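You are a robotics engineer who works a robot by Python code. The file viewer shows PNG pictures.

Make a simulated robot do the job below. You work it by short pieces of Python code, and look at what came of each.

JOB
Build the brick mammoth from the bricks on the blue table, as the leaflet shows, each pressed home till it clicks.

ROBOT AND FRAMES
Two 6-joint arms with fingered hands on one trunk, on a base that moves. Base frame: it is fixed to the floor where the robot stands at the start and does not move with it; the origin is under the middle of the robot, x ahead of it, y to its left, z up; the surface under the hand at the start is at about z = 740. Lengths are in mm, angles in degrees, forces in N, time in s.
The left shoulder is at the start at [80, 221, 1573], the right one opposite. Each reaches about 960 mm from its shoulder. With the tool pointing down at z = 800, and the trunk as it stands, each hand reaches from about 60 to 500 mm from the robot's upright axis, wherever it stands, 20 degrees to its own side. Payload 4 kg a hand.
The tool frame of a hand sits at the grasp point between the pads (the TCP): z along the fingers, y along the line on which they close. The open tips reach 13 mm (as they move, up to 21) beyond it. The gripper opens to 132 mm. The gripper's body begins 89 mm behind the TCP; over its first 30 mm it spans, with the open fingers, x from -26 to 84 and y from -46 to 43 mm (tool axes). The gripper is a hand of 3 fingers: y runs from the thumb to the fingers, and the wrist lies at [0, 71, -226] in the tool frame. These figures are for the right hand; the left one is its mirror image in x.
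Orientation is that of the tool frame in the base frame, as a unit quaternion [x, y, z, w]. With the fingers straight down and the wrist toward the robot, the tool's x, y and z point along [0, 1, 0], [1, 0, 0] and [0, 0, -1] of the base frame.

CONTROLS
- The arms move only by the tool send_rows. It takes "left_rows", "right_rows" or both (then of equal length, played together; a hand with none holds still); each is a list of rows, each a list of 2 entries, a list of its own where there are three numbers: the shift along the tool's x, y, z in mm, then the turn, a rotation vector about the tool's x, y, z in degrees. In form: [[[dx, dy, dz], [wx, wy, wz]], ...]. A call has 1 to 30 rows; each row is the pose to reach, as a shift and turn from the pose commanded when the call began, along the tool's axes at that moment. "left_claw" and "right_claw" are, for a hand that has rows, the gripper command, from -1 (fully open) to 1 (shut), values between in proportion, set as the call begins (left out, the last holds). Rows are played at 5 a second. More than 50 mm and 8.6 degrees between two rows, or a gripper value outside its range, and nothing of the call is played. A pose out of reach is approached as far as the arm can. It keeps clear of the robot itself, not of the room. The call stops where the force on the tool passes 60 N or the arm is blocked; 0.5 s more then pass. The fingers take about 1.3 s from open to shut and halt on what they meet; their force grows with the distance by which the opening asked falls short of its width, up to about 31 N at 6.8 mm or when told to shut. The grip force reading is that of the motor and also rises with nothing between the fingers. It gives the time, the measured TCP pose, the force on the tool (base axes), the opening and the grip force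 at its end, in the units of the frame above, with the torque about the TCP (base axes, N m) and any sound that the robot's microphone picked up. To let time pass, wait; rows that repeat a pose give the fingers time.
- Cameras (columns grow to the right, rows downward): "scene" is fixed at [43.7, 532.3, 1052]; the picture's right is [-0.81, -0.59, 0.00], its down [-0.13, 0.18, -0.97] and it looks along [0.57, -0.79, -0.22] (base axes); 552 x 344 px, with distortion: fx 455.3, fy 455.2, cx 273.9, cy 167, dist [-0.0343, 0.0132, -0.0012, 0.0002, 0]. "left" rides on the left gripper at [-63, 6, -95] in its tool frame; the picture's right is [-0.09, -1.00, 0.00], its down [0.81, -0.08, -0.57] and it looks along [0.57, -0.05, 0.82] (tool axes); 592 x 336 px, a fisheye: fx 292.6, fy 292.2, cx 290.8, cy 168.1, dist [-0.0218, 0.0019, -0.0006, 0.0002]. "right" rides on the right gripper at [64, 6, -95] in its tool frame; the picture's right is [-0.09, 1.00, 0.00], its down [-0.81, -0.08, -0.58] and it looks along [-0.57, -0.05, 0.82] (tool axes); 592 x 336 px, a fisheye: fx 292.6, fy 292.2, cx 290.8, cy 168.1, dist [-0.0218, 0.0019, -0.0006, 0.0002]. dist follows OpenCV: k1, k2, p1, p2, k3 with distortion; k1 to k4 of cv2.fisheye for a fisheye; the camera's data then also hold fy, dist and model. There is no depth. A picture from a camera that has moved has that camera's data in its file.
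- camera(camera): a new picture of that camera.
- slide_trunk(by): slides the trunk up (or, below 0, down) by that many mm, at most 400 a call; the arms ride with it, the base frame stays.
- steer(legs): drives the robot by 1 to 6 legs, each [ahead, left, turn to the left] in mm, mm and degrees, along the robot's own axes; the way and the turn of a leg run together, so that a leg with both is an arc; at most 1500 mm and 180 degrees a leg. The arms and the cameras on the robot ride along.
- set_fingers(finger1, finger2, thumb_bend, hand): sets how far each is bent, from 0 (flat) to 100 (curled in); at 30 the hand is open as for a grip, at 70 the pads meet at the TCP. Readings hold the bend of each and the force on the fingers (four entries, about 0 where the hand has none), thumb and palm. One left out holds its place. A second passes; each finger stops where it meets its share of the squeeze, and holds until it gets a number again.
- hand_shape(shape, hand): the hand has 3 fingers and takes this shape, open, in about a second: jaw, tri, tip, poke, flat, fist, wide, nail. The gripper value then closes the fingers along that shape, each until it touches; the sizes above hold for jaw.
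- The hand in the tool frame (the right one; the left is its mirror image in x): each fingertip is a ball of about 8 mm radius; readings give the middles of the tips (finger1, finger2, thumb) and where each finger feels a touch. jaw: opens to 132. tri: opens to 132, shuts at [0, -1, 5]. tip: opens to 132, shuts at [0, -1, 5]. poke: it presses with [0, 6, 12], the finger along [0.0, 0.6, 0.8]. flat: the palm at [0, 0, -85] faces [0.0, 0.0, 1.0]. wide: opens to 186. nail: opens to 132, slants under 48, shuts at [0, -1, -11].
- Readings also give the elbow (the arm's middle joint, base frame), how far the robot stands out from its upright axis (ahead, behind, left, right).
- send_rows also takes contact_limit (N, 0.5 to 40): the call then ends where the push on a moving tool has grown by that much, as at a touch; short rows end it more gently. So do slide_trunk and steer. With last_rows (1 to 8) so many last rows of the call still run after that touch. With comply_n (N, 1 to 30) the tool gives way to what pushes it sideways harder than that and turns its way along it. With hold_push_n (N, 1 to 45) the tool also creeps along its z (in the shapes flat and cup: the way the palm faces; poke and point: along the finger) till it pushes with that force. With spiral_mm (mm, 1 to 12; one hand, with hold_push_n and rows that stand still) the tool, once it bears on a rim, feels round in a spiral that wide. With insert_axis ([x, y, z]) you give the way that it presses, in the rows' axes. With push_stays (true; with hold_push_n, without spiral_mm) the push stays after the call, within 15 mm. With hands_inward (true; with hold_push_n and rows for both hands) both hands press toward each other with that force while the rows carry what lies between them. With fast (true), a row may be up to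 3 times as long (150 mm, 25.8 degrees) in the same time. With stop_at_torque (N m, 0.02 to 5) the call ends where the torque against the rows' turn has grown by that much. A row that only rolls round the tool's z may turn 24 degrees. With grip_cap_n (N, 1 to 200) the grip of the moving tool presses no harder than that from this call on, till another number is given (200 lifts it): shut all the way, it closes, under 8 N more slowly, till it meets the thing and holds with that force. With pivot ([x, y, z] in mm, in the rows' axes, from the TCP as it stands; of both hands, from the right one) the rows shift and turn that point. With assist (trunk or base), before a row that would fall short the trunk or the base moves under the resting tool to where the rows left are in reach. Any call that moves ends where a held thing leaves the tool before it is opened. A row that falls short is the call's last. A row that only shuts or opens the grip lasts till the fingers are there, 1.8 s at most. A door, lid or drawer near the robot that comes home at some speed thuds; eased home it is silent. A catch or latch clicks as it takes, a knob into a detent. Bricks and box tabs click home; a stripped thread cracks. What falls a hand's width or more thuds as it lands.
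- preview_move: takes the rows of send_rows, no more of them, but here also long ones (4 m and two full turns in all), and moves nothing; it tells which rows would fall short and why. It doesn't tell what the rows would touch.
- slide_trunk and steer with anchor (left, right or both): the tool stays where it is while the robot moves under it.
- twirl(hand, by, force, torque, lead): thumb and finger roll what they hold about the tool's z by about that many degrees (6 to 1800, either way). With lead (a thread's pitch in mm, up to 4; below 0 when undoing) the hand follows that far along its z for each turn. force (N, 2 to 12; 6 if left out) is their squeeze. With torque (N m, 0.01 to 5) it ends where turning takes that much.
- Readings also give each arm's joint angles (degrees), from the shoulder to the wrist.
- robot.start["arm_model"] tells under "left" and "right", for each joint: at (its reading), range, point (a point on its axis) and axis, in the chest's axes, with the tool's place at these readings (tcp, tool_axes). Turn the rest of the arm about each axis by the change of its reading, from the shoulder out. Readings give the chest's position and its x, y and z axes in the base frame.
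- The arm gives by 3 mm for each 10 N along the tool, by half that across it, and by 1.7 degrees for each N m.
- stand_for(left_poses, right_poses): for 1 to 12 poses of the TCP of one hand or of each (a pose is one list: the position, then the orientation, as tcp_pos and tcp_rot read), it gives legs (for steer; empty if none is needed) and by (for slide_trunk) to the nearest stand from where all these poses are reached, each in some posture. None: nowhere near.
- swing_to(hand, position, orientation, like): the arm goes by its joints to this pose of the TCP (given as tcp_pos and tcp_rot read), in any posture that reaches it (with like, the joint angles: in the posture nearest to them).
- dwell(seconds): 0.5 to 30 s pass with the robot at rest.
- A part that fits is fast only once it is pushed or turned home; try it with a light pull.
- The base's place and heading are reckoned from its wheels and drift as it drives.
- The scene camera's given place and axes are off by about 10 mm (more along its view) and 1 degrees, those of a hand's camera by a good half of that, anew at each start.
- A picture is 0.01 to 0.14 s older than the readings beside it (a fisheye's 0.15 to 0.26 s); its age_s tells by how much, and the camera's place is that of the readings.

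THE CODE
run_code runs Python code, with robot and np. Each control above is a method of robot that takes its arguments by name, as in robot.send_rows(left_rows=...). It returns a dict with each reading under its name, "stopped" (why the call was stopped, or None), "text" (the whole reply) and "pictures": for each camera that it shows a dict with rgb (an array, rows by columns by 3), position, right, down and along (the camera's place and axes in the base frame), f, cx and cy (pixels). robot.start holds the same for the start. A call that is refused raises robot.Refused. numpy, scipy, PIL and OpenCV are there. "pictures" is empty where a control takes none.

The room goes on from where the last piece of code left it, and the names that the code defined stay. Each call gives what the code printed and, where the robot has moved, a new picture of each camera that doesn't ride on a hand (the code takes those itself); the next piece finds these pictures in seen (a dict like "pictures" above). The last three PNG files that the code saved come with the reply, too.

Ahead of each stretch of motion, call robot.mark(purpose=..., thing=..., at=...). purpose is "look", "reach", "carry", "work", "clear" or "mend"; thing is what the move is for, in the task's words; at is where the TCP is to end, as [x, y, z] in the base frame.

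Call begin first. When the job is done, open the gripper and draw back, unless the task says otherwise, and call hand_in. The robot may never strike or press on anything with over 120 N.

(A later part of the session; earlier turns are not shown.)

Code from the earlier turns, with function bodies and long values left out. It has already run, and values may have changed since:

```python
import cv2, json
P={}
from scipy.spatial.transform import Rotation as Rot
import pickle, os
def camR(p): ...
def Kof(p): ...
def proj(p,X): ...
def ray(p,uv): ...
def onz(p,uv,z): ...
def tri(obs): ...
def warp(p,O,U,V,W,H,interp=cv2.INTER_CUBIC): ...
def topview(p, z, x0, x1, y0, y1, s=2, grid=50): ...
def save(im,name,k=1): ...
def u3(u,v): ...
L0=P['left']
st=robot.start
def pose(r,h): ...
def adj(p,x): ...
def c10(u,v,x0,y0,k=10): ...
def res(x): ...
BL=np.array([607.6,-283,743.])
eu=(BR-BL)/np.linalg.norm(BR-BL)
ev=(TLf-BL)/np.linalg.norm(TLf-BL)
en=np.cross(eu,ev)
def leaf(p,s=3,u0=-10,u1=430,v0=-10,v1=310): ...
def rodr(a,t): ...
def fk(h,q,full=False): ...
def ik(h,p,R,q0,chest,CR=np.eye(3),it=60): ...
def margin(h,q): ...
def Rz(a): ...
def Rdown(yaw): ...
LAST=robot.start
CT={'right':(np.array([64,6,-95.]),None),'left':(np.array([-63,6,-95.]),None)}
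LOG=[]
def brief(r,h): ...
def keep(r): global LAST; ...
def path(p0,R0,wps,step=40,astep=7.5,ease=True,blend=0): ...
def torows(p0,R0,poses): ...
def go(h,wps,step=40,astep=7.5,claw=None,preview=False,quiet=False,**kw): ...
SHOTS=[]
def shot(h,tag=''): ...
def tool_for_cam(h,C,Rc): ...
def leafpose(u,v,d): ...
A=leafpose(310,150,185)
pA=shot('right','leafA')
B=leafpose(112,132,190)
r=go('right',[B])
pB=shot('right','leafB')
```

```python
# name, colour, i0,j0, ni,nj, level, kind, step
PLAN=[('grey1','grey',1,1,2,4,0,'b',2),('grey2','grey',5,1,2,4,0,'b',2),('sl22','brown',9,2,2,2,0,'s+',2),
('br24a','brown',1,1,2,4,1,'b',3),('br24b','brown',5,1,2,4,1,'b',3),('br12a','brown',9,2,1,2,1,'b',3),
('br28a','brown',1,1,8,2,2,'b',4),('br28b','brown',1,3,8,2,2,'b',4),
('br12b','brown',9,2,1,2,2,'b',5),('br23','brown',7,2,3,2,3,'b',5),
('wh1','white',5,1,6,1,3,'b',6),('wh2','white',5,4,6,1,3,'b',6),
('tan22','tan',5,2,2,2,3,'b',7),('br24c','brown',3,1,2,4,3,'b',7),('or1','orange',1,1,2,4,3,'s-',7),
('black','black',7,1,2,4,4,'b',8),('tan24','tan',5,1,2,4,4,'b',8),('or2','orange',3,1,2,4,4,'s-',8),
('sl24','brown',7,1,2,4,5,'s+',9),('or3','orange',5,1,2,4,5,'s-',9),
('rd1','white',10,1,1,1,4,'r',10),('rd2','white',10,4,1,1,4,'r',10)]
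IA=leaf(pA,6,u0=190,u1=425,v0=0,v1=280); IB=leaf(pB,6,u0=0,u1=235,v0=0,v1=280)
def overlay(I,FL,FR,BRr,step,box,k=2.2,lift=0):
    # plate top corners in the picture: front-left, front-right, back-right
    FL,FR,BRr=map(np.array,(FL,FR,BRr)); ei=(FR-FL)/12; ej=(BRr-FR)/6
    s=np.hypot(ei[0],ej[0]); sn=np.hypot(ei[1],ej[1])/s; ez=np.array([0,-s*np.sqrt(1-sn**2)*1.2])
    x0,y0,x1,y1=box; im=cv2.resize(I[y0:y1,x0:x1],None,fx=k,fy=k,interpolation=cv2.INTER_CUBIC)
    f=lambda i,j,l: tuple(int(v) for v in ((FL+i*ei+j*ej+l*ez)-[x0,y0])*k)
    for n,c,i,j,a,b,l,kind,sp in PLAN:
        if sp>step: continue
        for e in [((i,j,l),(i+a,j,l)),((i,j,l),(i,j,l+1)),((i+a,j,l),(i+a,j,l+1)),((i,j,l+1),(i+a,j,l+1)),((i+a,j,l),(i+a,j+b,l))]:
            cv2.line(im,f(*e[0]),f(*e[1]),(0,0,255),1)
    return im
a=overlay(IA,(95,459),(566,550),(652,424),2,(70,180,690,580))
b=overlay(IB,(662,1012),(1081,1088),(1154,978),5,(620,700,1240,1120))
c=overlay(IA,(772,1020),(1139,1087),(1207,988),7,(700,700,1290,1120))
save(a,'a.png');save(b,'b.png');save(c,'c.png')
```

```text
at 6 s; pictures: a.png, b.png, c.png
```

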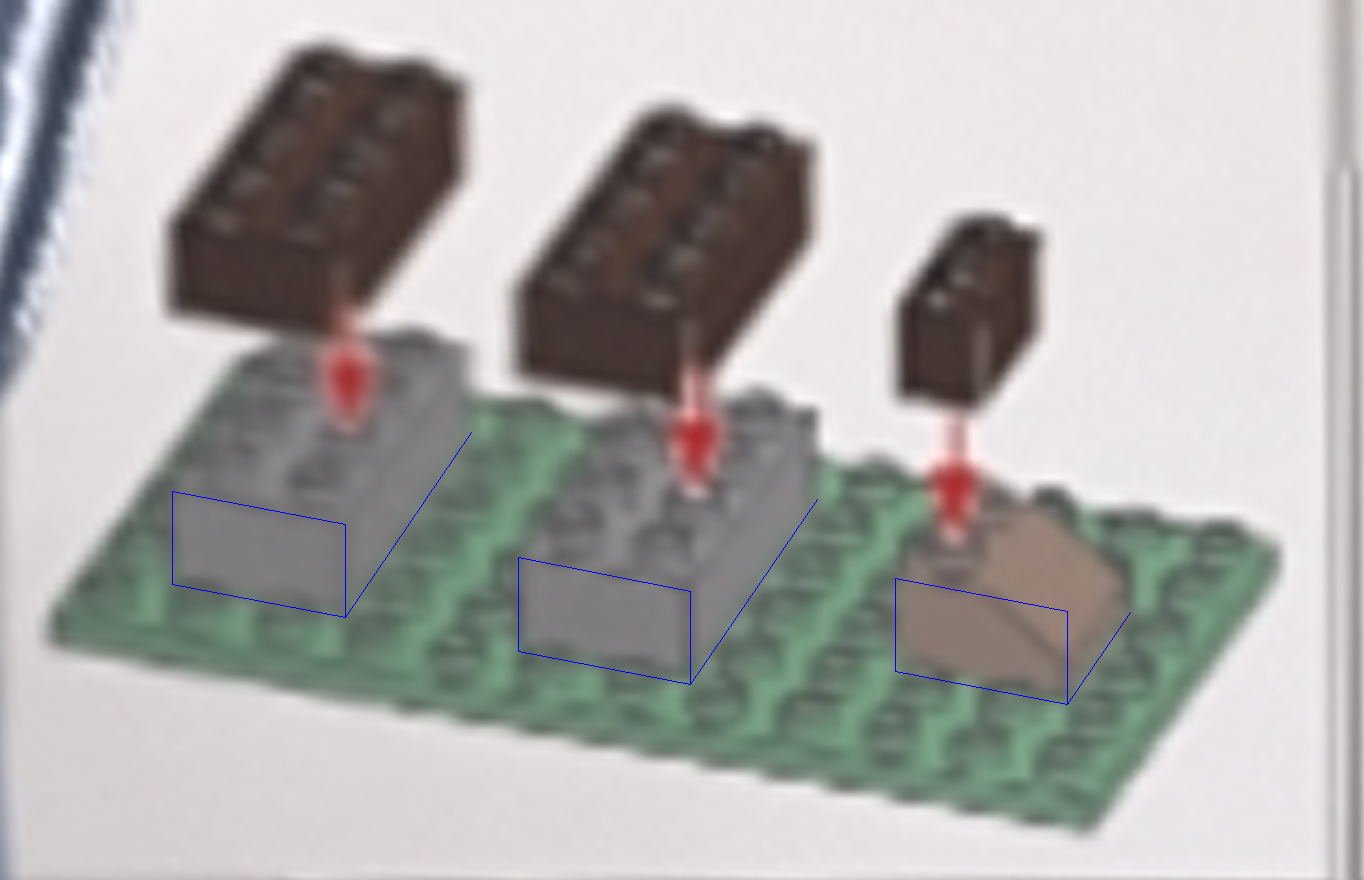

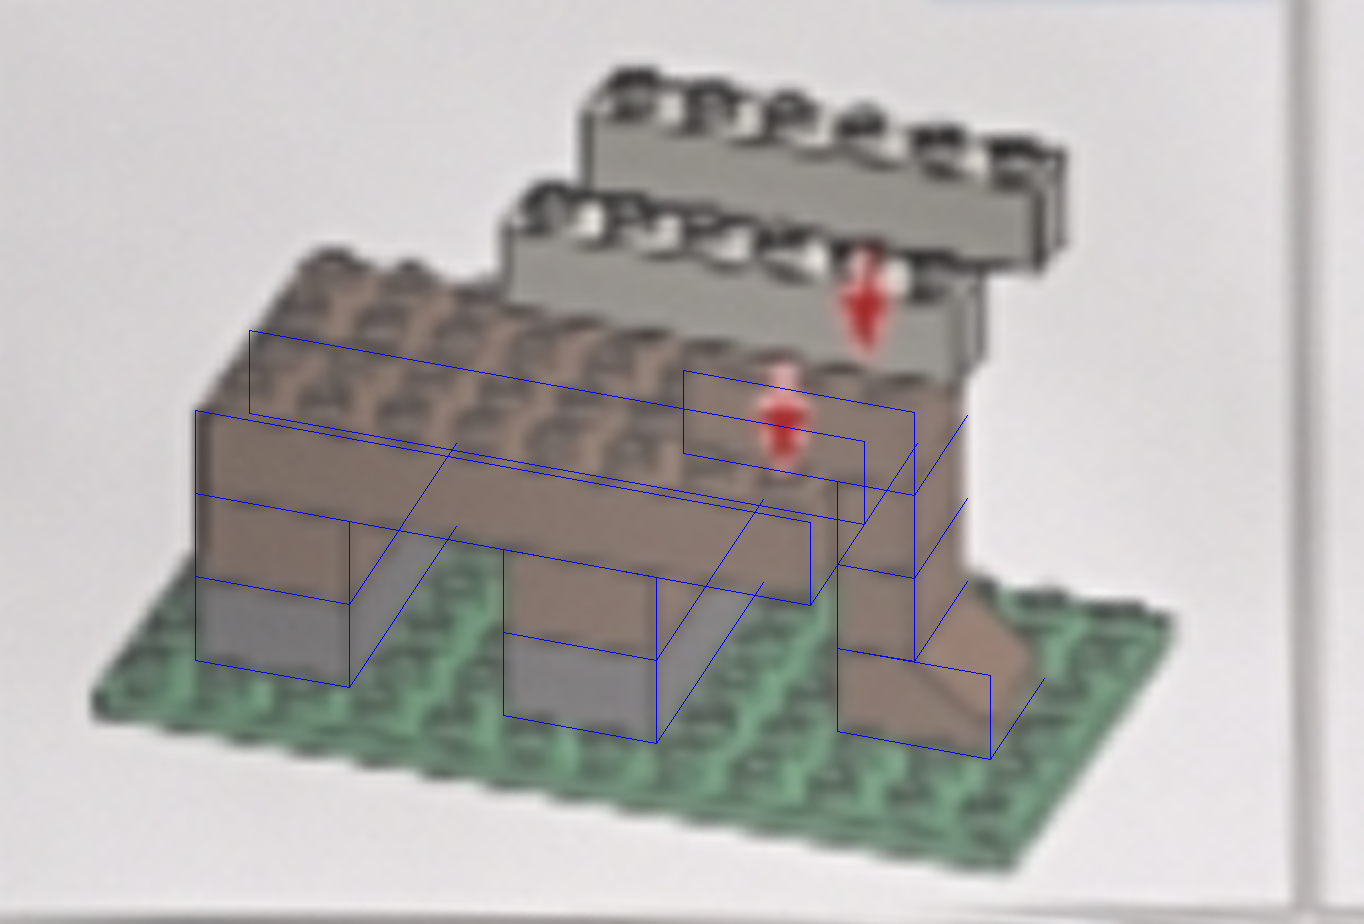

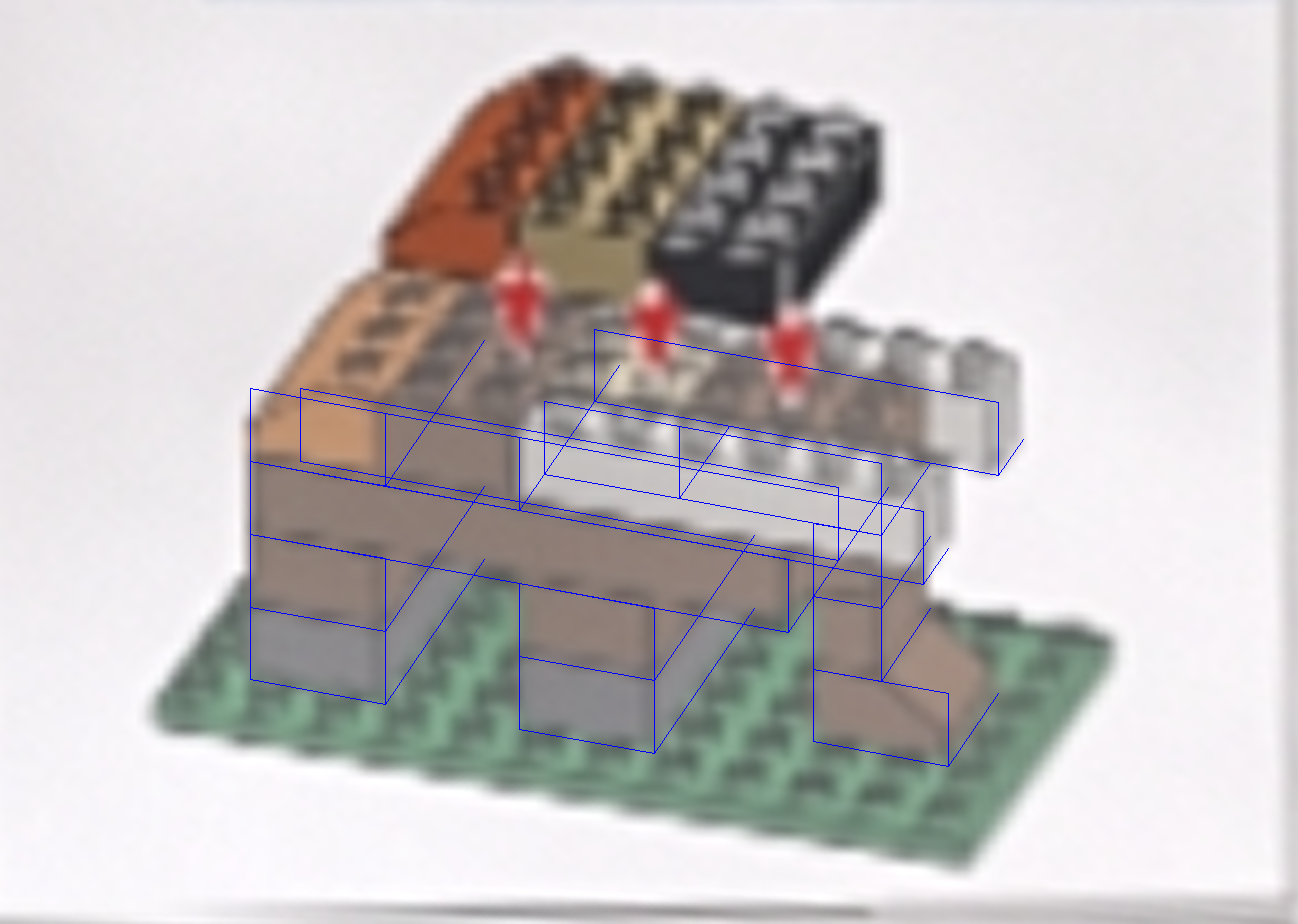

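```python
for z in [150,250,350]:
    print(z,onz(L0,[u3(1258,262),u3(1470,320),u3(1535,282),u3(1452,222),u3(1505,10),u3(1290,185)],z)[:,:2].round().tolist())
for z in [500,740,900]:
    print(z,onz(L0,[u3(1776,450),u3(1776,100)],z)[:,:2].round().tolist())
print(L0['position'])
C1=(np.array([470,-175,905.]),Rdown(88))
go('right',[C1],preview=True)
print(robot.stand_for(right_poses=[[[860,-450,755],Rot.from_matrix(Rdown(120)).as_quat().tolist()],[[520,-180,760],Rot.from_matrix(Rdown(174)).as_quat().tolist()]])['text'])
```

```text
150 [[112.0, 250.0], [-225.0, 263.0], [-319.0, 187.0], [-143.0, 145.0], [-145.0, -135.0], [96.0, 154.0]]
250 [[163.0, 222.0], [-136.0, 234.0], [-219.0, 167.0], [-63.0, 129.0], [-65.0, -119.0], [150.0, 137.0]]
350 [[215.0, 195.0], [-46.0, 205.0], [-119.0, 146.0], [18.0, 113.0], [16.0, -104.0], [203.0, 120.0]]
500 [[-525.0, 201.0], [-245.0, -148.0]]
740 [[-36.0, 112.0], [119.0, -81.0]]
900 [[291.0, 53.0], [362.0, -36.0]]
[ 569.5    2.9 1036.8]
8 every row is in reach
right fingertips at the last pose, as now bent (base frame): [[459.0, -100.0, 897.0], [483.0, -101.0, 898.0], [466.0, -250.0, 898.0]]
Traceback (most recent call last):
  File "code11", line 9, in <module>
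    print(robot.stand_for(right_poses=[[[860,-450,755],Rot.from_matrix(Rdown(120)).as_quat().tolist()],[[520,-180,760],Rot.from_matrix(Rdown(174)).as_quat().tolist()]])['text'])
          ~~~~~~~~~~~~~~~^^^^^^^^^^^^^^^^^^^^^^^^^^^^^^^^^^^^^^^^^^^^^^^^^^^^^^^^^^^^^^^^^^^^^^^^^^^^^^^^^^^^^^^^^^^^^^^^^^^^^^^^^^^^^^^^^^^^^^^^^^^^^^^^^^^^^^^^^^^^^^^
Refused: a pose must be a list of 7 entries
at 6 s; pictures: scene
```

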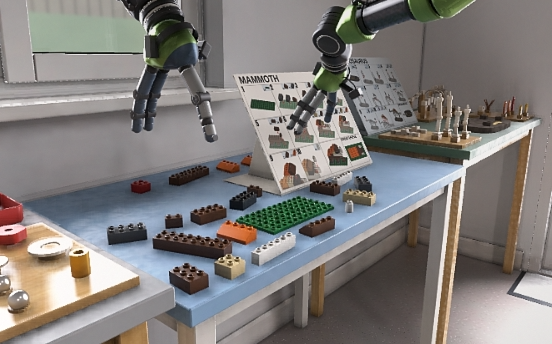

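```python
robot.mark(purpose='look',thing='green plate and bricks',at=C1[0].tolist())
r=go('right',[C1])
pC=shot('right','over1')
save(pC['rgb'][::-1,::-1],'a.png',3); save(topview(pC,759,380,1000,-560,200,2.2),'b.png')
```

```text
t=8.7 right pos=[ 467.8 -175.   904.5] yaw=88.3 z=[0.0, 0.0, -1.0] F=[-0.1, -0.5, 0.0] M=[-0.01, 0.05, 0.0] gap=132.0 grip=0.0 q=[-16.9, 4.5, 0.0, 79.9, -38.1, -97.1, -72.0] stop=None
at 9 s; pictures: scene, a.png, b.png
```

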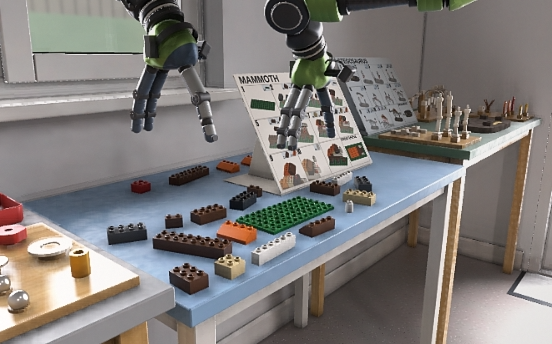

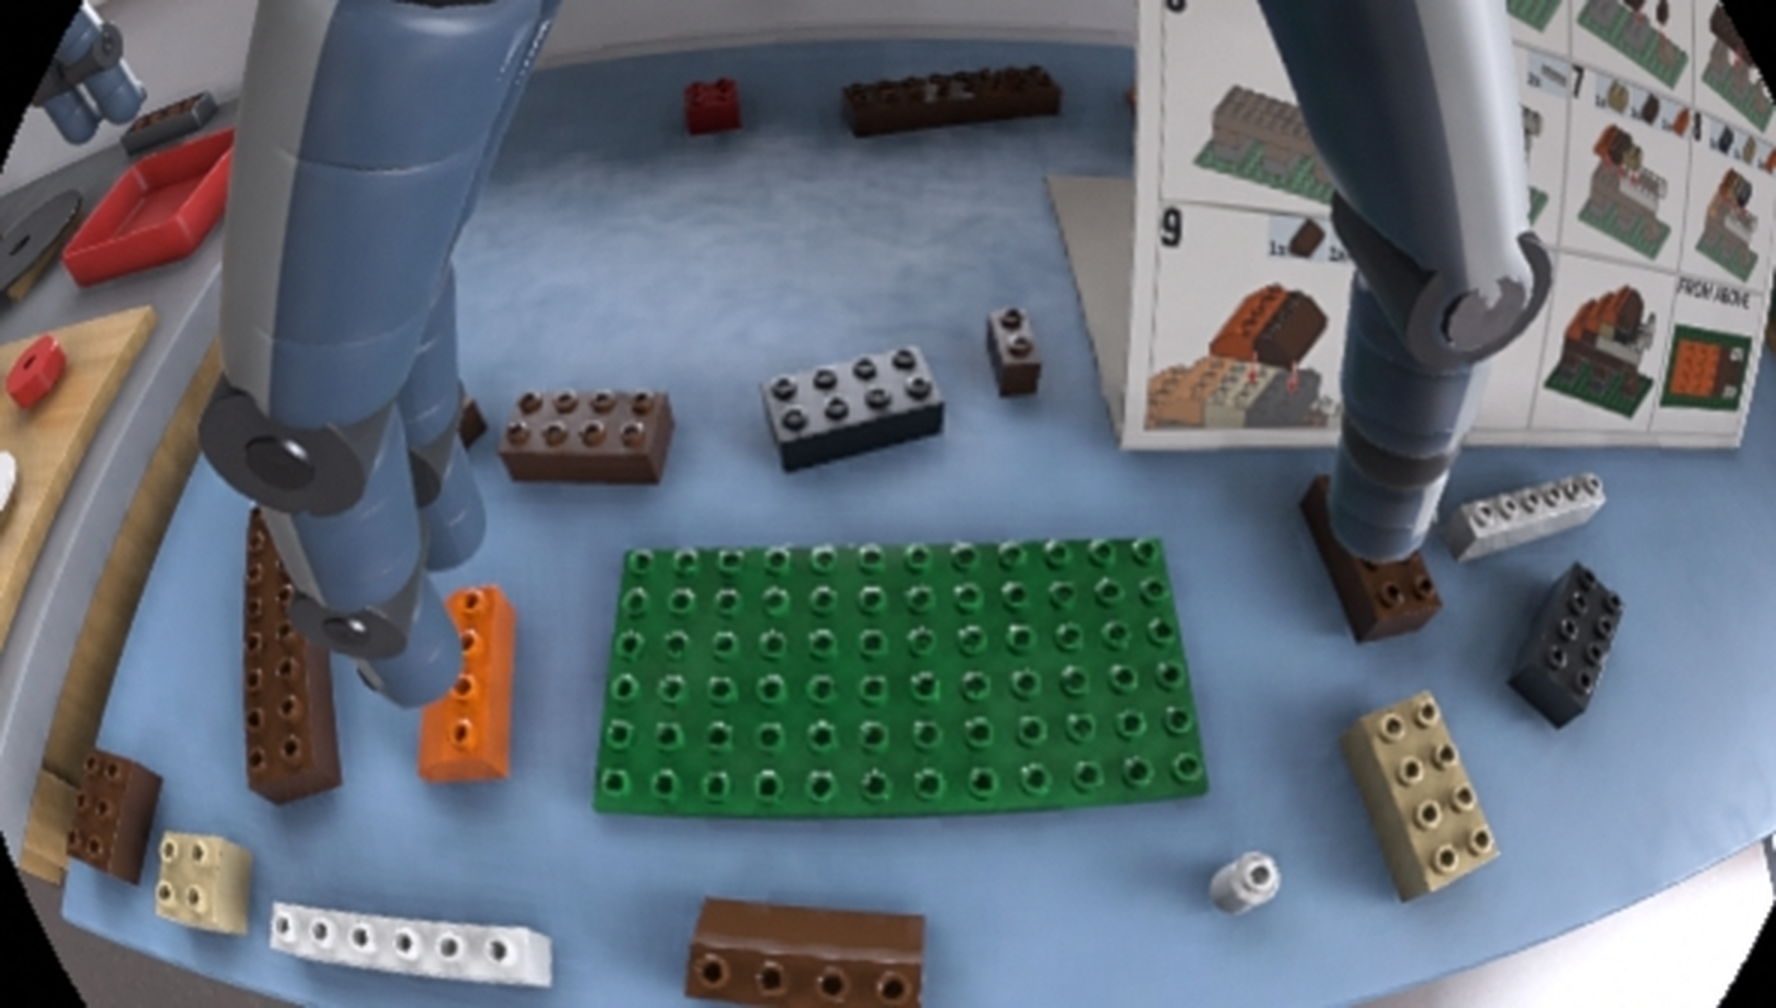

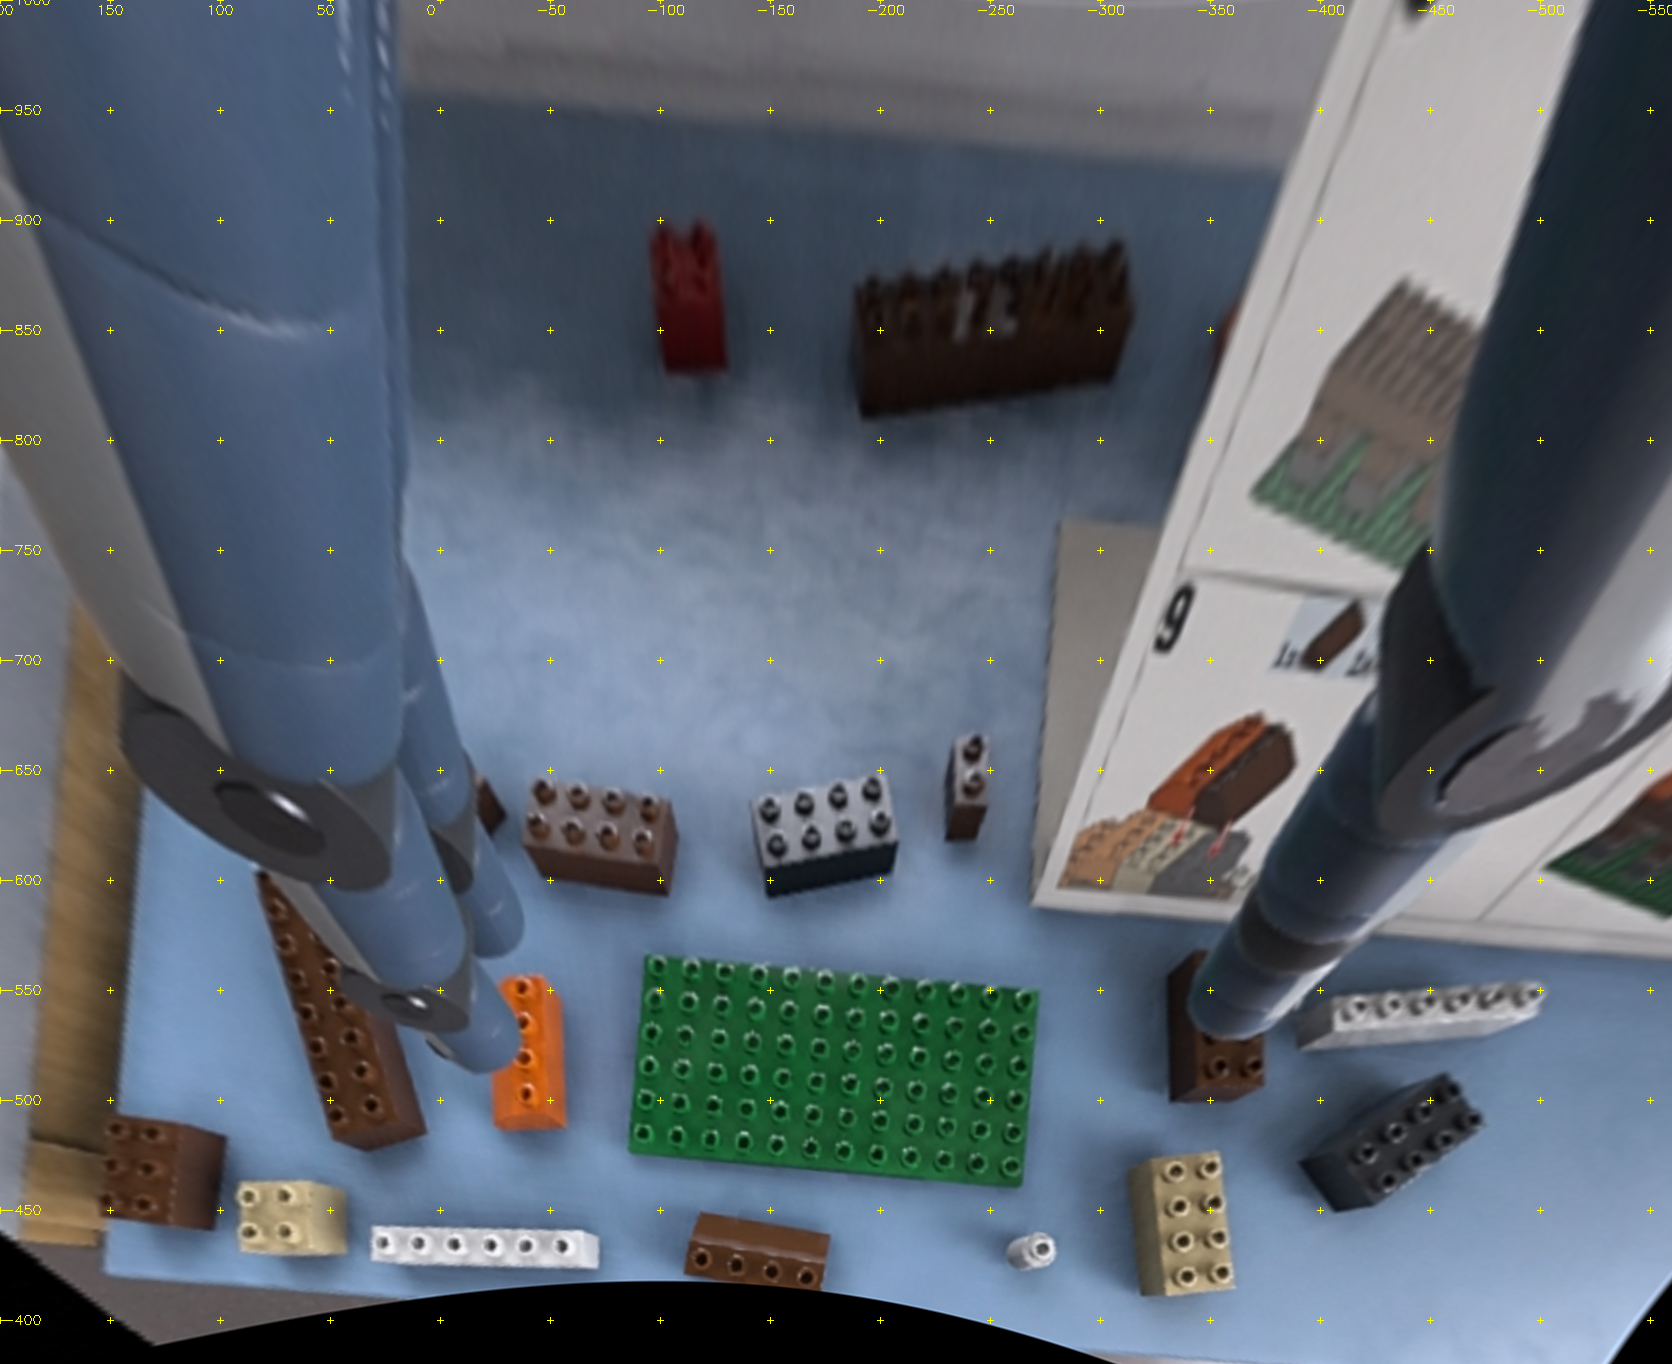

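```python
from scipy import ndimage as ndi
save(pC['rgb'][::-1,::-1][170:280,190:410],'a.png',8)
save(pC['rgb'][::-1,::-1][220:336,380:520],'b.png',10)
import time,sys; print(sys.version, os.cpu_count(), cv2.__version__)
try:
    import numba; print('numba')
except Exception as e: print(e)
```

```text
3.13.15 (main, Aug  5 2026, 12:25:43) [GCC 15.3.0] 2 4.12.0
No module named 'numba'
at 9 s; pictures: a.png, b.png
```

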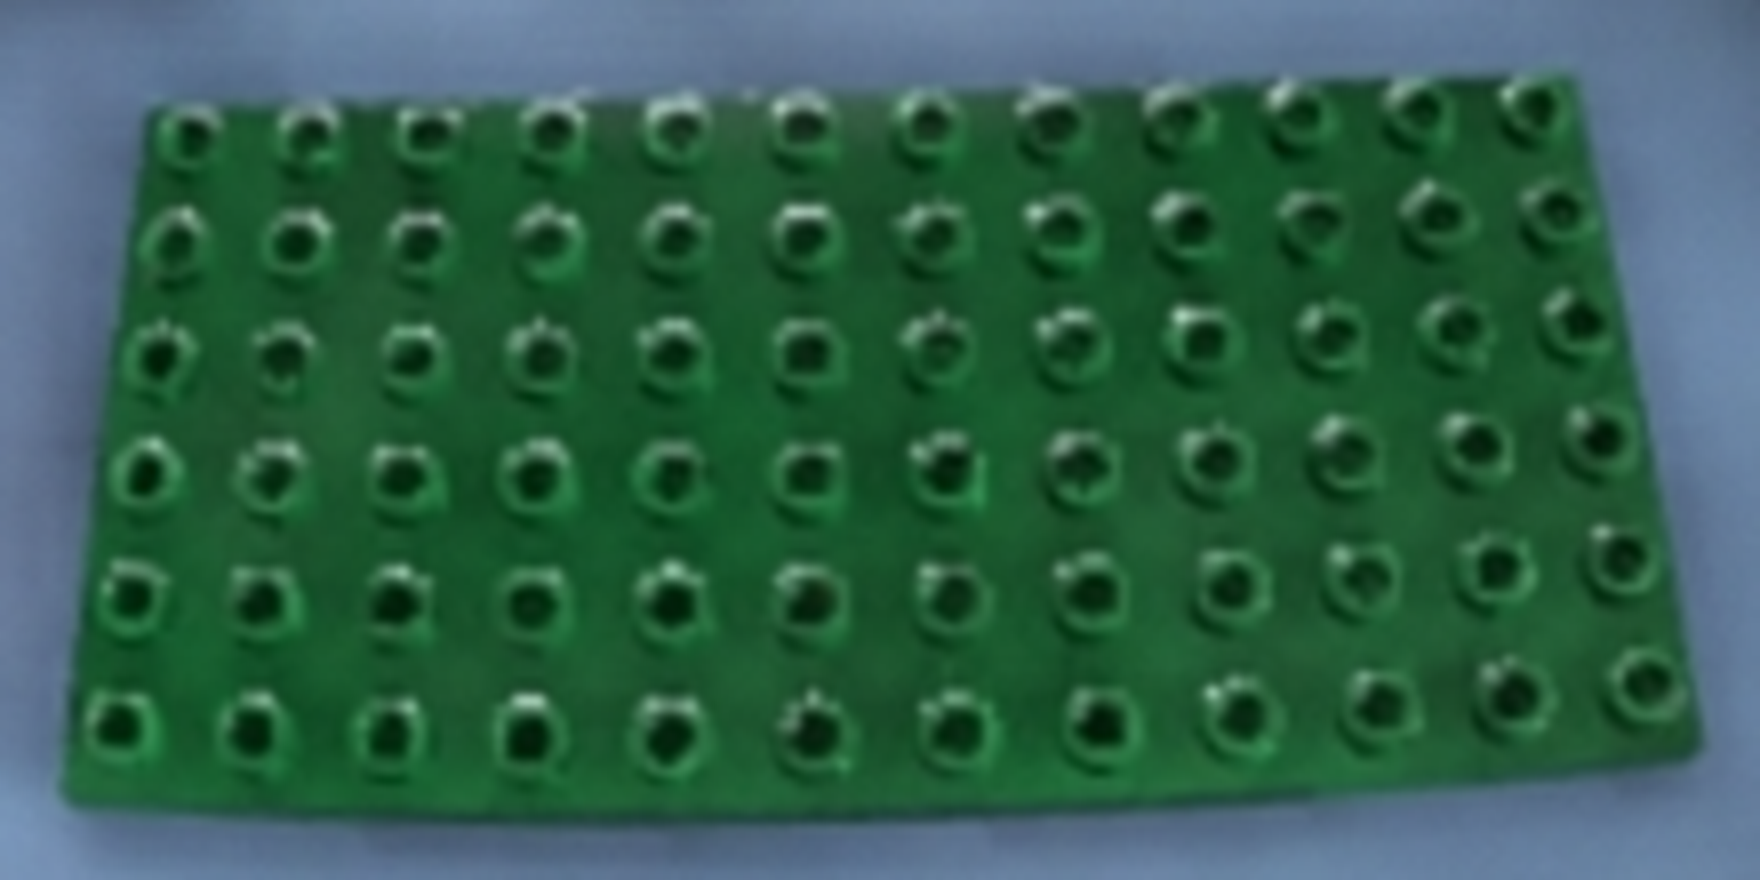

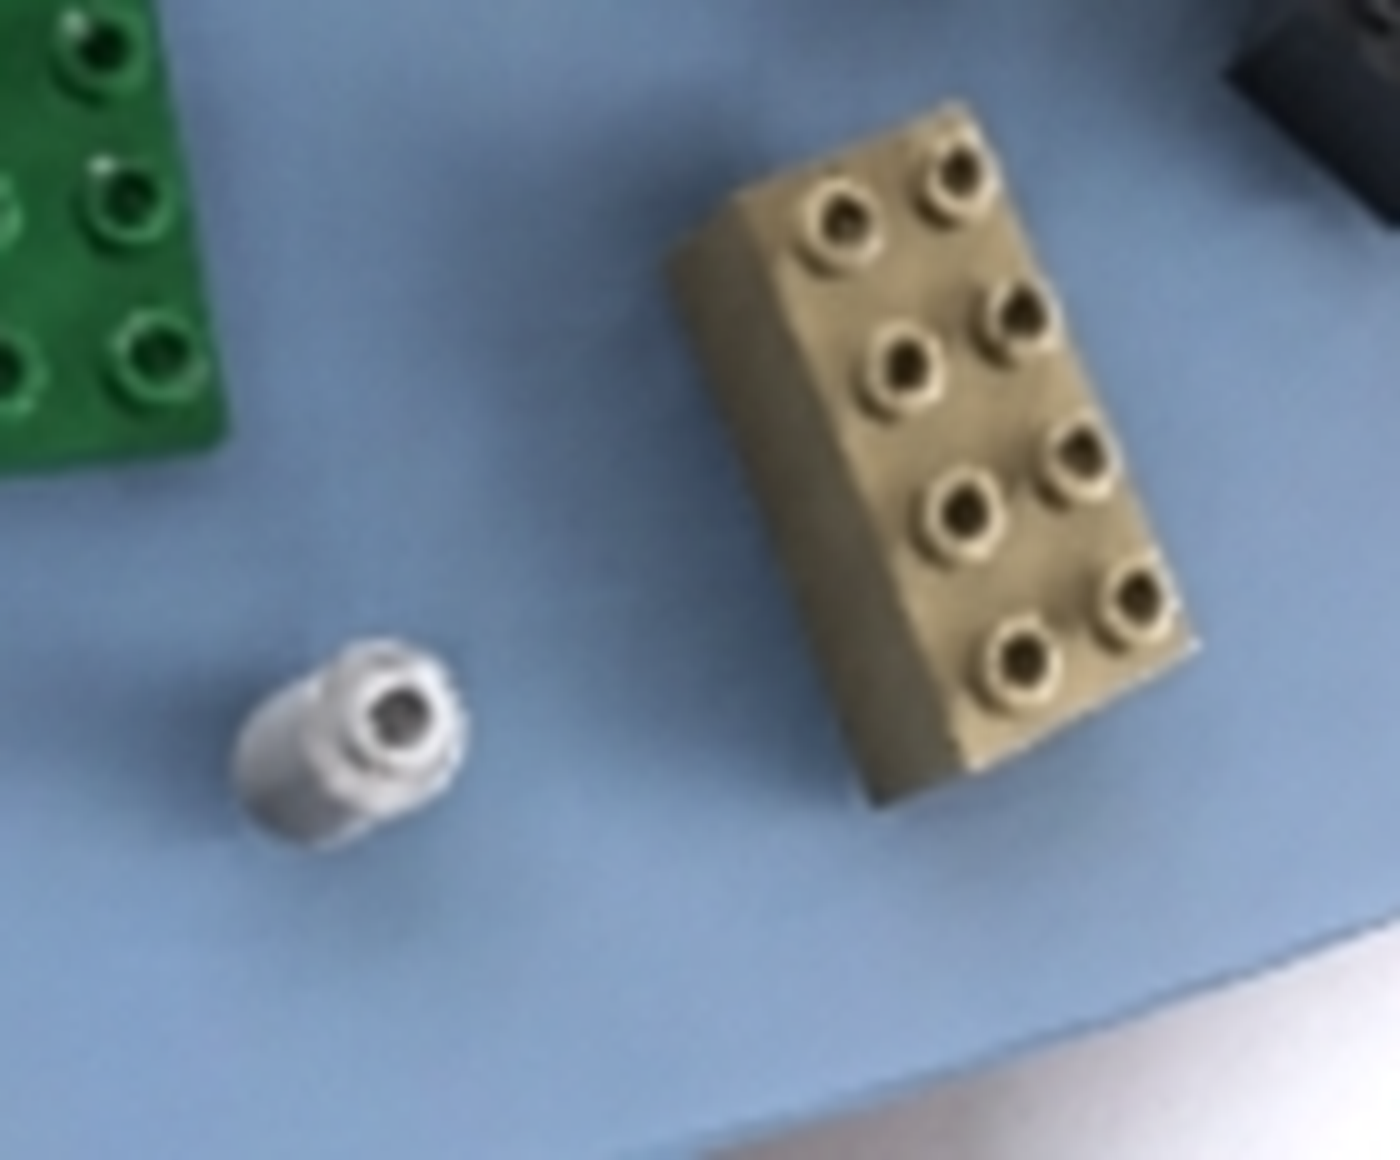

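```python
src=r'''
G=dict(P=16.0,H=19.2,SH=3.6,RO=4.7,RI=2.8,CL=0.1,PH=6.4,LIP=3.4,RR=7.8)
def convex(V,F):
    V=np.array(V,float); c=V.mean(0); N=[];E={}
    for k,f in enumerate(F):
        n=np.cross(V[f[1]]-V[f[0]],V[f[2]]-V[f[0]]); n/=np.linalg.norm(n)
        if n@(V[f[0]]-c)<0: n=-n
        N.append(np.r_[n,n@V[f[0]]])
        for a,b in zip(f,f[1:]+f[:1]): E.setdefault((min(a,b),max(a,b)),[]).append(k)
    return dict(V=V,N=np.array(N),E=E,F=F)
def prism(prof,y0,y1):
    n=len(prof); V=[(x,y0,z) for x,z in prof]+[(x,y1,z) for x,z in prof]
    F=[list(range(n)),list(range(n,2*n))]+[[k,(k+1)%n,(k+1)%n+n,k+n] for k in range(n)]
    return convex(V,F)
def part(ni,nj,kind='b',off=(0,0,0),H=None):
    """origin: middle of the underside; x along i, y along j"""
    Pp=G['P'];H=H or G['H'];a=ni*Pp/2-G['CL'];b=nj*Pp/2-G['CL'];off=np.array(off,float)
    ii=range(ni)
    if kind=='b': prof=[(-a,0),(a,0),(a,H),(-a,H)]
    if kind=='s+': prof=[(-a,0),(a,0),(a,G['LIP']),(0,H),(-a,H)]; ii=[0]
    if kind=='s-': prof=[(-a,0),(a,0),(a,H),(0,H),(-a,G['LIP'])]; ii=[1]
    st_=np.array([[(i-(ni-1)/2)*Pp,(j-(nj-1)/2)*Pp,H] for i in ii for j in range(nj)])+off
    if kind=='r': return dict(poly=None,cyl=(off,G['RR'],H),studs=st_)
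    c=prism([(x+off[0],z+off[2]) for x,z in prof],off[1]-b,off[1]+b)
    return dict(poly=c,cyl=None,studs=st_)
def hit_poly(N,C,X,eps=0.25):
    d=X-C; den=d@N[:,:3].T; num=(N[:,3]-eps)-N[:,:3]@C
    with np.errstate(divide='ignore',invalid='ignore'): t=num/den
    t0=np.where(den<0,t,0).max(1); t1=np.where(den>0,t,1).min(1)
    return np.maximum(t0,0)<np.minimum(t1,1)
def hit_cyls(B,r,h,C,X,eps=0.25):
    if len(B)==0: return np.zeros(len(X),bool)
    d=X-C; o=C[None,:2]-B[:,:2]; a=(d[:,:2]**2).sum(1)[:,None]+1e-9; b=d[:,:2]@o.T; c=(o**2).sum(1)[None]-(r-eps)**2
    D=b*b-a*c; s=np.sqrt(np.maximum(D,0)); t0=(-b-s)/a; t1=(-b+s)/a
    dz=d[:,2:3]+1e-9; za=(B[None,:,2]-C[2])/dz; zb=(B[None,:,2]+h-eps-C[2])/dz
    t0=np.maximum(np.maximum(t0,np.minimum(za,zb)),0); t1=np.minimum(np.minimum(t1,np.maximum(za,zb)),1)
    return ((D>0)&(t0<t1)).any(1)
def hidden(parts,C,X,eps=0.25):
    o=np.zeros(len(X),bool)
    for q in parts:
        if q['poly'] is not None: o|=hit_poly(q['poly']['N'],C,X,eps)
        else: o|=hit_cyls(q['cyl'][0][None],q['cyl'][1],q['cyl'][2],C,X,eps)
        o|=hit_cyls(q['studs'],G['RO'],G['SH'],C,X,eps)
    return o
def samples(parts,C,ds=1.5,ns=14,outer=False):
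    X=[];T=[];K=[]
    def circ(c,r,n,k,a0=0,a1=2*np.pi):
        a=a0+(np.arange(n)+.5)/n*(a1-a0)
        X.append(c+r*np.c_[np.cos(a),np.sin(a),0*a]); T.append(np.c_[-np.sin(a),np.cos(a),0*a]); K.append(np.full(n,k))
    for q in parts:
        c=q['poly']
        if c is not None:
            vis=c['N'][:,:3]@C-c['N'][:,3]>0
            for (a,b),(f1,f2) in c['E'].items():
                if not(vis[f1] or vis[f2]): continue
                A,B=c['V'][a],c['V'][b]; L=np.linalg.norm(B-A)
                if L<5: continue
                s=np.linspace(1.8,L-1.8,max(2,int(L/ds)))/L
                X.append(A+s[:,None]*(B-A)); T.append(np.tile((B-A)/L,(len(s),1))); K.append(np.full(len(s),1 if (vis[f1] and vis[f2]) else 0))
        else:
            o,r,h=q['cyl']; circ(o+[0,0,h],r,32,0); circ(o,r,32,0)
            d=C[:2]-o[:2]; a=np.arctan2(d[1],d[0]); b=np.arccos(min(1,r/np.linalg.norm(d)))
            for e in (a+b,a-b):
                z=np.linspace(2,h-2,10); X.append(o+np.c_[r*np.cos(e)+0*z,r*np.sin(e)+0*z,z]); T.append(np.tile([0,0,1.],(10,1))); K.append(np.zeros(10,int))
        for s in q['studs']:
            circ(s+[0,0,G['SH']],G['RI'],ns,2)
            if outer: circ(s+[0,0,G['SH']],G['RO'],ns,3)
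    X,T,K=np.vstack(X),np.vstack(T),np.concatenate(K)
    v=~hidden(parts,C,X); return X[v],T[v],K[v]
def segdist(C,X,A,B):
    s=np.linspace(0,1,14)[:,None]*(B-A)+A; d=X-C; L=np.linalg.norm(d,axis=1); u=d/L[:,None]
    t=np.clip(u@(s-C).T,0,L[:,None]); return np.sqrt(np.maximum(((s-C)**2).sum(1)[None]-2*t*(u@(s-C).T)+t*t,0)).min(1)
def finger_caps(p):
    caps=[]; tp,R=p['tcp']
    for k,t in enumerate(p['tips']):
        sg=1 if k<2 else -1; base=np.array([t[0] if k==2 else np.sign(p['tips'][0][0]-p['tips'][1][0])*(12 if k==0 else -12),sg*25,-92.])
        mid=(t+base)/2; L=np.linalg.norm(t-base); mid=mid+np.array([0,sg*np.sqrt(max(58**2-(L/2)**2,25))*0.7,0])
        caps+= [(tp+R@t,tp+R@mid,10.5),(tp+R@mid,tp+R@base,15)]
    return caps
def prep(p):
    if 'f32' not in p: p['f32']=cv2.GaussianBlur(np.log(p['rgb'].astype(np.float32)+25)*100,(0,0),0.6)
    return p['f32']
def measure(p,uv,n,K,rng,Kin):
    I=prep(p); s=np.arange(-rng-0.75,rng+0.76,0.25); t=np.c_[-n[:,1],n[:,0]]; pr=0
    for w,o in ((.3,-1),(.4,0),(.3,1)):
        q=(uv+o*t*np.where(K>=2,0.5,1.2)[:,None])[:,None]+s[None,:,None]*n[:,None]
        pr=pr+w*np.stack([ndi.map_coordinates(I[...,c],[q[...,1],q[...,0]],order=1,mode='nearest') for c in range(3)],-1)
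    g=(pr[:,4:]-pr[:,:-4]); sc=s[2:-2]
    m=np.sqrt((g**2).sum(-1)/3)
    m=np.where((K==2)[:,None],np.maximum(g.mean(-1)*Kin[:,None],0),m)
    pk=(m[:,1:-1]>=m[:,:-2])&(m[:,1:-1]>m[:,2:])
    sco=np.where(pk,m[:,1:-1]*np.exp(-0.5*(sc[1:-1]/(0.7*rng))**2),0); j=sco.argmax(1)+1; i=np.arange(len(j))
    a,b,c=m[i,j-1],m[i,j],m[i,j+1]; d=sc[j]+0.25*np.clip(0.5*(a-c)/np.minimum(a-2*b+c,-1e-6),-1,1)
    return d,np.where(sco.max(1)>0,b,0)
def visible_samples(p,parts,t,R,occ=(),mask=None,outer=False):
    C=R.T@(p['position']-t); X,T,K=samples(parts,C,outer=outer); W=X@R.T+t; ok=np.ones(len(X),bool)
    for q,t2,R2 in occ: ok&=~hidden(q,R2.T@(p['position']-t2),(W-t2)@R2,eps=-1.2)
    if 'tips' in p:
        for A,B,r in finger_caps(p): ok&=segdist(p['position'],W,A,B)>r
    uv=proj(p,W); Hh,Ww=p['rgb'].shape[:2]
    ok&=(uv[:,0]>3)&(uv[:,0]<Ww-4)&(uv[:,1]>3)&(uv[:,1]<Hh-4)&(np.hypot(uv[:,0]-p['cx'],uv[:,1]-p['cy'])<305)
    if mask is not None: ok&=mask(X,K,uv)
    return X[ok],T[ok],K[ok]
def edges(p,parts,t,R,rng,occ=(),mask=None,outer=False,S=None):
    X,T,K=S if S is not None else visible_samples(p,parts,t,R,occ,mask,outer)
    if len(X)==0: return X,np.zeros((0,2)),np.zeros((0,2)),np.zeros(0),K
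    uv=proj(p,X@R.T+t); d=proj(p,(X+0.1*T)@R.T+t)-uv; d/=np.linalg.norm(d,axis=1)[:,None]+1e-12; n=np.c_[-d[:,1],d[:,0]]
    out=proj(p,(X+0.1*np.cross(T,[0,0,1.]))@R.T+t)-uv; Kin=np.sign((out*n).sum(1))
    dd,m=measure(p,uv,n,K,rng,Kin)
    w=np.clip((m-2.5)/9,0,1)*np.array([1,0.5,0.6,0.3])[K]
    return X,uv+dd[:,None]*n,n,w,K
def apply(t,R,x): return t+x[:3],Rot.from_rotvec(np.radians(x[3:])).as_matrix()@R
def fit(ps,parts,t,R,sig=(20,20,20,.01,.01,20),rngs=(5,4,3,2,1.5,1.5),occ=(),mask=None,x0=None):
    if isinstance(ps,dict): ps=[ps]
    t=np.array(t,float); x=np.zeros(6) if x0 is None else np.array(x0,float); sig=np.array(sig,float)
    for rng in rngs:
        t1,R1=apply(t,R,x); E=[edges(p,parts,t1,R1,rng,occ,mask) for p in ps]
        def rr(x):
            t1,R1=apply(t,R,x); return np.concatenate([((proj(p,e[0]@R1.T+t1)-e[1])*e[2]).sum(1) for p,e in zip(ps,E)])
        w0=np.concatenate([e[3] for e in E])
        for it in range(5):
            r=rr(x); w=w0/(1+(r/(0.3*rng))**2)/1.2**2
            J=np.stack([(rr(x+1e-3*np.eye(6)[k])-r)/1e-3 for k in range(6)],1)
            A=J.T@(J*w[:,None])+np.diag(1/sig**2); x=x-np.linalg.solve(A,J.T@(w*r)+x/sig**2)
    r=rr(x); t1,R1=apply(t,R,x); good=(w0>0.1)
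    return dict(t=t1,R=R1,x=x,E=E,r=r,ps=ps,parts=parts,sd=np.sqrt(np.diag(np.linalg.inv(A))),med=np.median(np.abs(r[good])) if good.any() else 9,inl=float((w0*(np.abs(r)<0.6)).sum()/max(len(r),1)),n=len(r),yaw=np.degrees(np.arctan2(R1[1,0],R1[0,0])))
def search(p,parts,t,R,dx=8,dy=8,da=10,st=1.5,sa=2.5,occ=(),ax=np.eye(3)):
    I=prep(p); gx=cv2.Sobel(I,cv2.CV_32F,1,0)/8; gy=cv2.Sobel(I,cv2.CV_32F,0,1)/8; best=(-1,)
    for a in np.arange(-da,da+1e-6,sa):
        R1=Rot.from_rotvec(ax[:,2]*np.radians(a)).as_matrix()@R; X,T,K=visible_samples(p,parts,t,R1,occ)
        if len(X)>400: i=np.linspace(0,len(X)-1,400).astype(int); X,T,K=X[i],T[i],K[i]
        W=X@R1.T+t; uv=proj(p,W); d=proj(p,W+0.1*T@R1.T)-uv; d/=np.linalg.norm(d,axis=1)[:,None]+1e-12; n=np.c_[-d[:,1],d[:,0]]
        Kin=np.sign(((proj(p,W+0.1*np.cross(T,[0,0,1.])@R1.T)-uv)*n).sum(1))
        D=np.array([x*ax[:,0]+y*ax[:,1] for x in np.arange(-dx,dx+1e-6,st) for y in np.arange(-dy,dy+1e-6,st)])
        q=proj(p,W[None]+D[:,None]).astype(np.float32)
        g=cv2.remap(gx,q[...,0],q[...,1],cv2.INTER_LINEAR)*n[None,:,0,None]+cv2.remap(gy,q[...,0],q[...,1],cv2.INTER_LINEAR)*n[None,:,1,None]
        m=np.where(K[None]==2,g.mean(-1)*Kin[None],np.sqrt((g**2).mean(-1))); s=np.clip(m,-6,12).mean(1); k=s.argmax()
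        if s[k]>best[0]: best=(s[k],t+D[k],R1)
    return best[1],best[2]
def draw(fs,k=5,pad=14,idx=0,flip=False,box=None):
    if isinstance(fs,dict): fs=[fs]
    p=fs[0]['ps'][idx]; U=[proj(p,f['E'][idx][0]@f['R'].T+f['t']) for f in fs]; A=np.vstack(U); Hh,Ww=p['rgb'].shape[:2]
    x0,y0=np.maximum(A.min(0)-pad,0).astype(int); x1,y1=np.minimum(A.max(0)+pad,[Ww,Hh]).astype(int)
    if box: x0,y0,x1,y1=box
    k=min(k,1700/(x1-x0),1100/(y1-y0))
    im=((p['rgb'][y0:y1,x0:x1]/255.)**0.7*255).astype(np.uint8); im=cv2.resize(im,None,fx=k,fy=k,interpolation=cv2.INTER_CUBIC)
    for f,uv in zip(fs,U):
        e=f['E'][idx]; r=((uv-e[1])*e[2]).sum(1)
        for u,w,ri in zip(uv,e[3],r):
            c=(0,255,255) if (w>0.1 and abs(ri)<0.7) else (255,0,0)
            cv2.circle(im,(int((u[0]-x0+.5)*k*4),int((u[1]-y0+.5)*k*4)),4,c,-1,cv2.LINE_AA,2)
    return im[::-1,::-1] if flip else im
def pf(n,f): print(f"{n}: t={f['t']} yaw={f['yaw']:.2f} dx={f['x']} sd={f['sd']} med={f['med']:.2f} inl={f['inl']:.2f} n={f['n']}")
'''
open('vis.py','w').write(src); exec(src)
PLATE=[part(12,6,H=G['PH'])]
# plate frame: x along i (to the robot's right), y along j (away from the robot)
c=onz(pC,np.array([[591,335]])-u3(897,665),750)[0]; print(c)
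t,R=search(pC,PLATE,np.array([c[0],c[1],740.]),Rz(-95.5),6,6,2,1,1)
f=fit(pC,PLATE,t,R,sig=(20,20,20,2,2,20)); pf('plate',f); fP=f
save(draw(f,8,flip=True),'a.png')
```

```text
[ 519.37 -179.37  750.  ]
plate: t=[ 521.12 -179.82  736.45] yaw=-94.99 dx=[ 1.75 -0.46 -3.55  0.49  0.59  0.52] sd=[0.13 0.09 0.25 0.22 0.26 0.1 ] med=0.40 inl=0.46 n=1523
at 9 s; pictures: a.png
```

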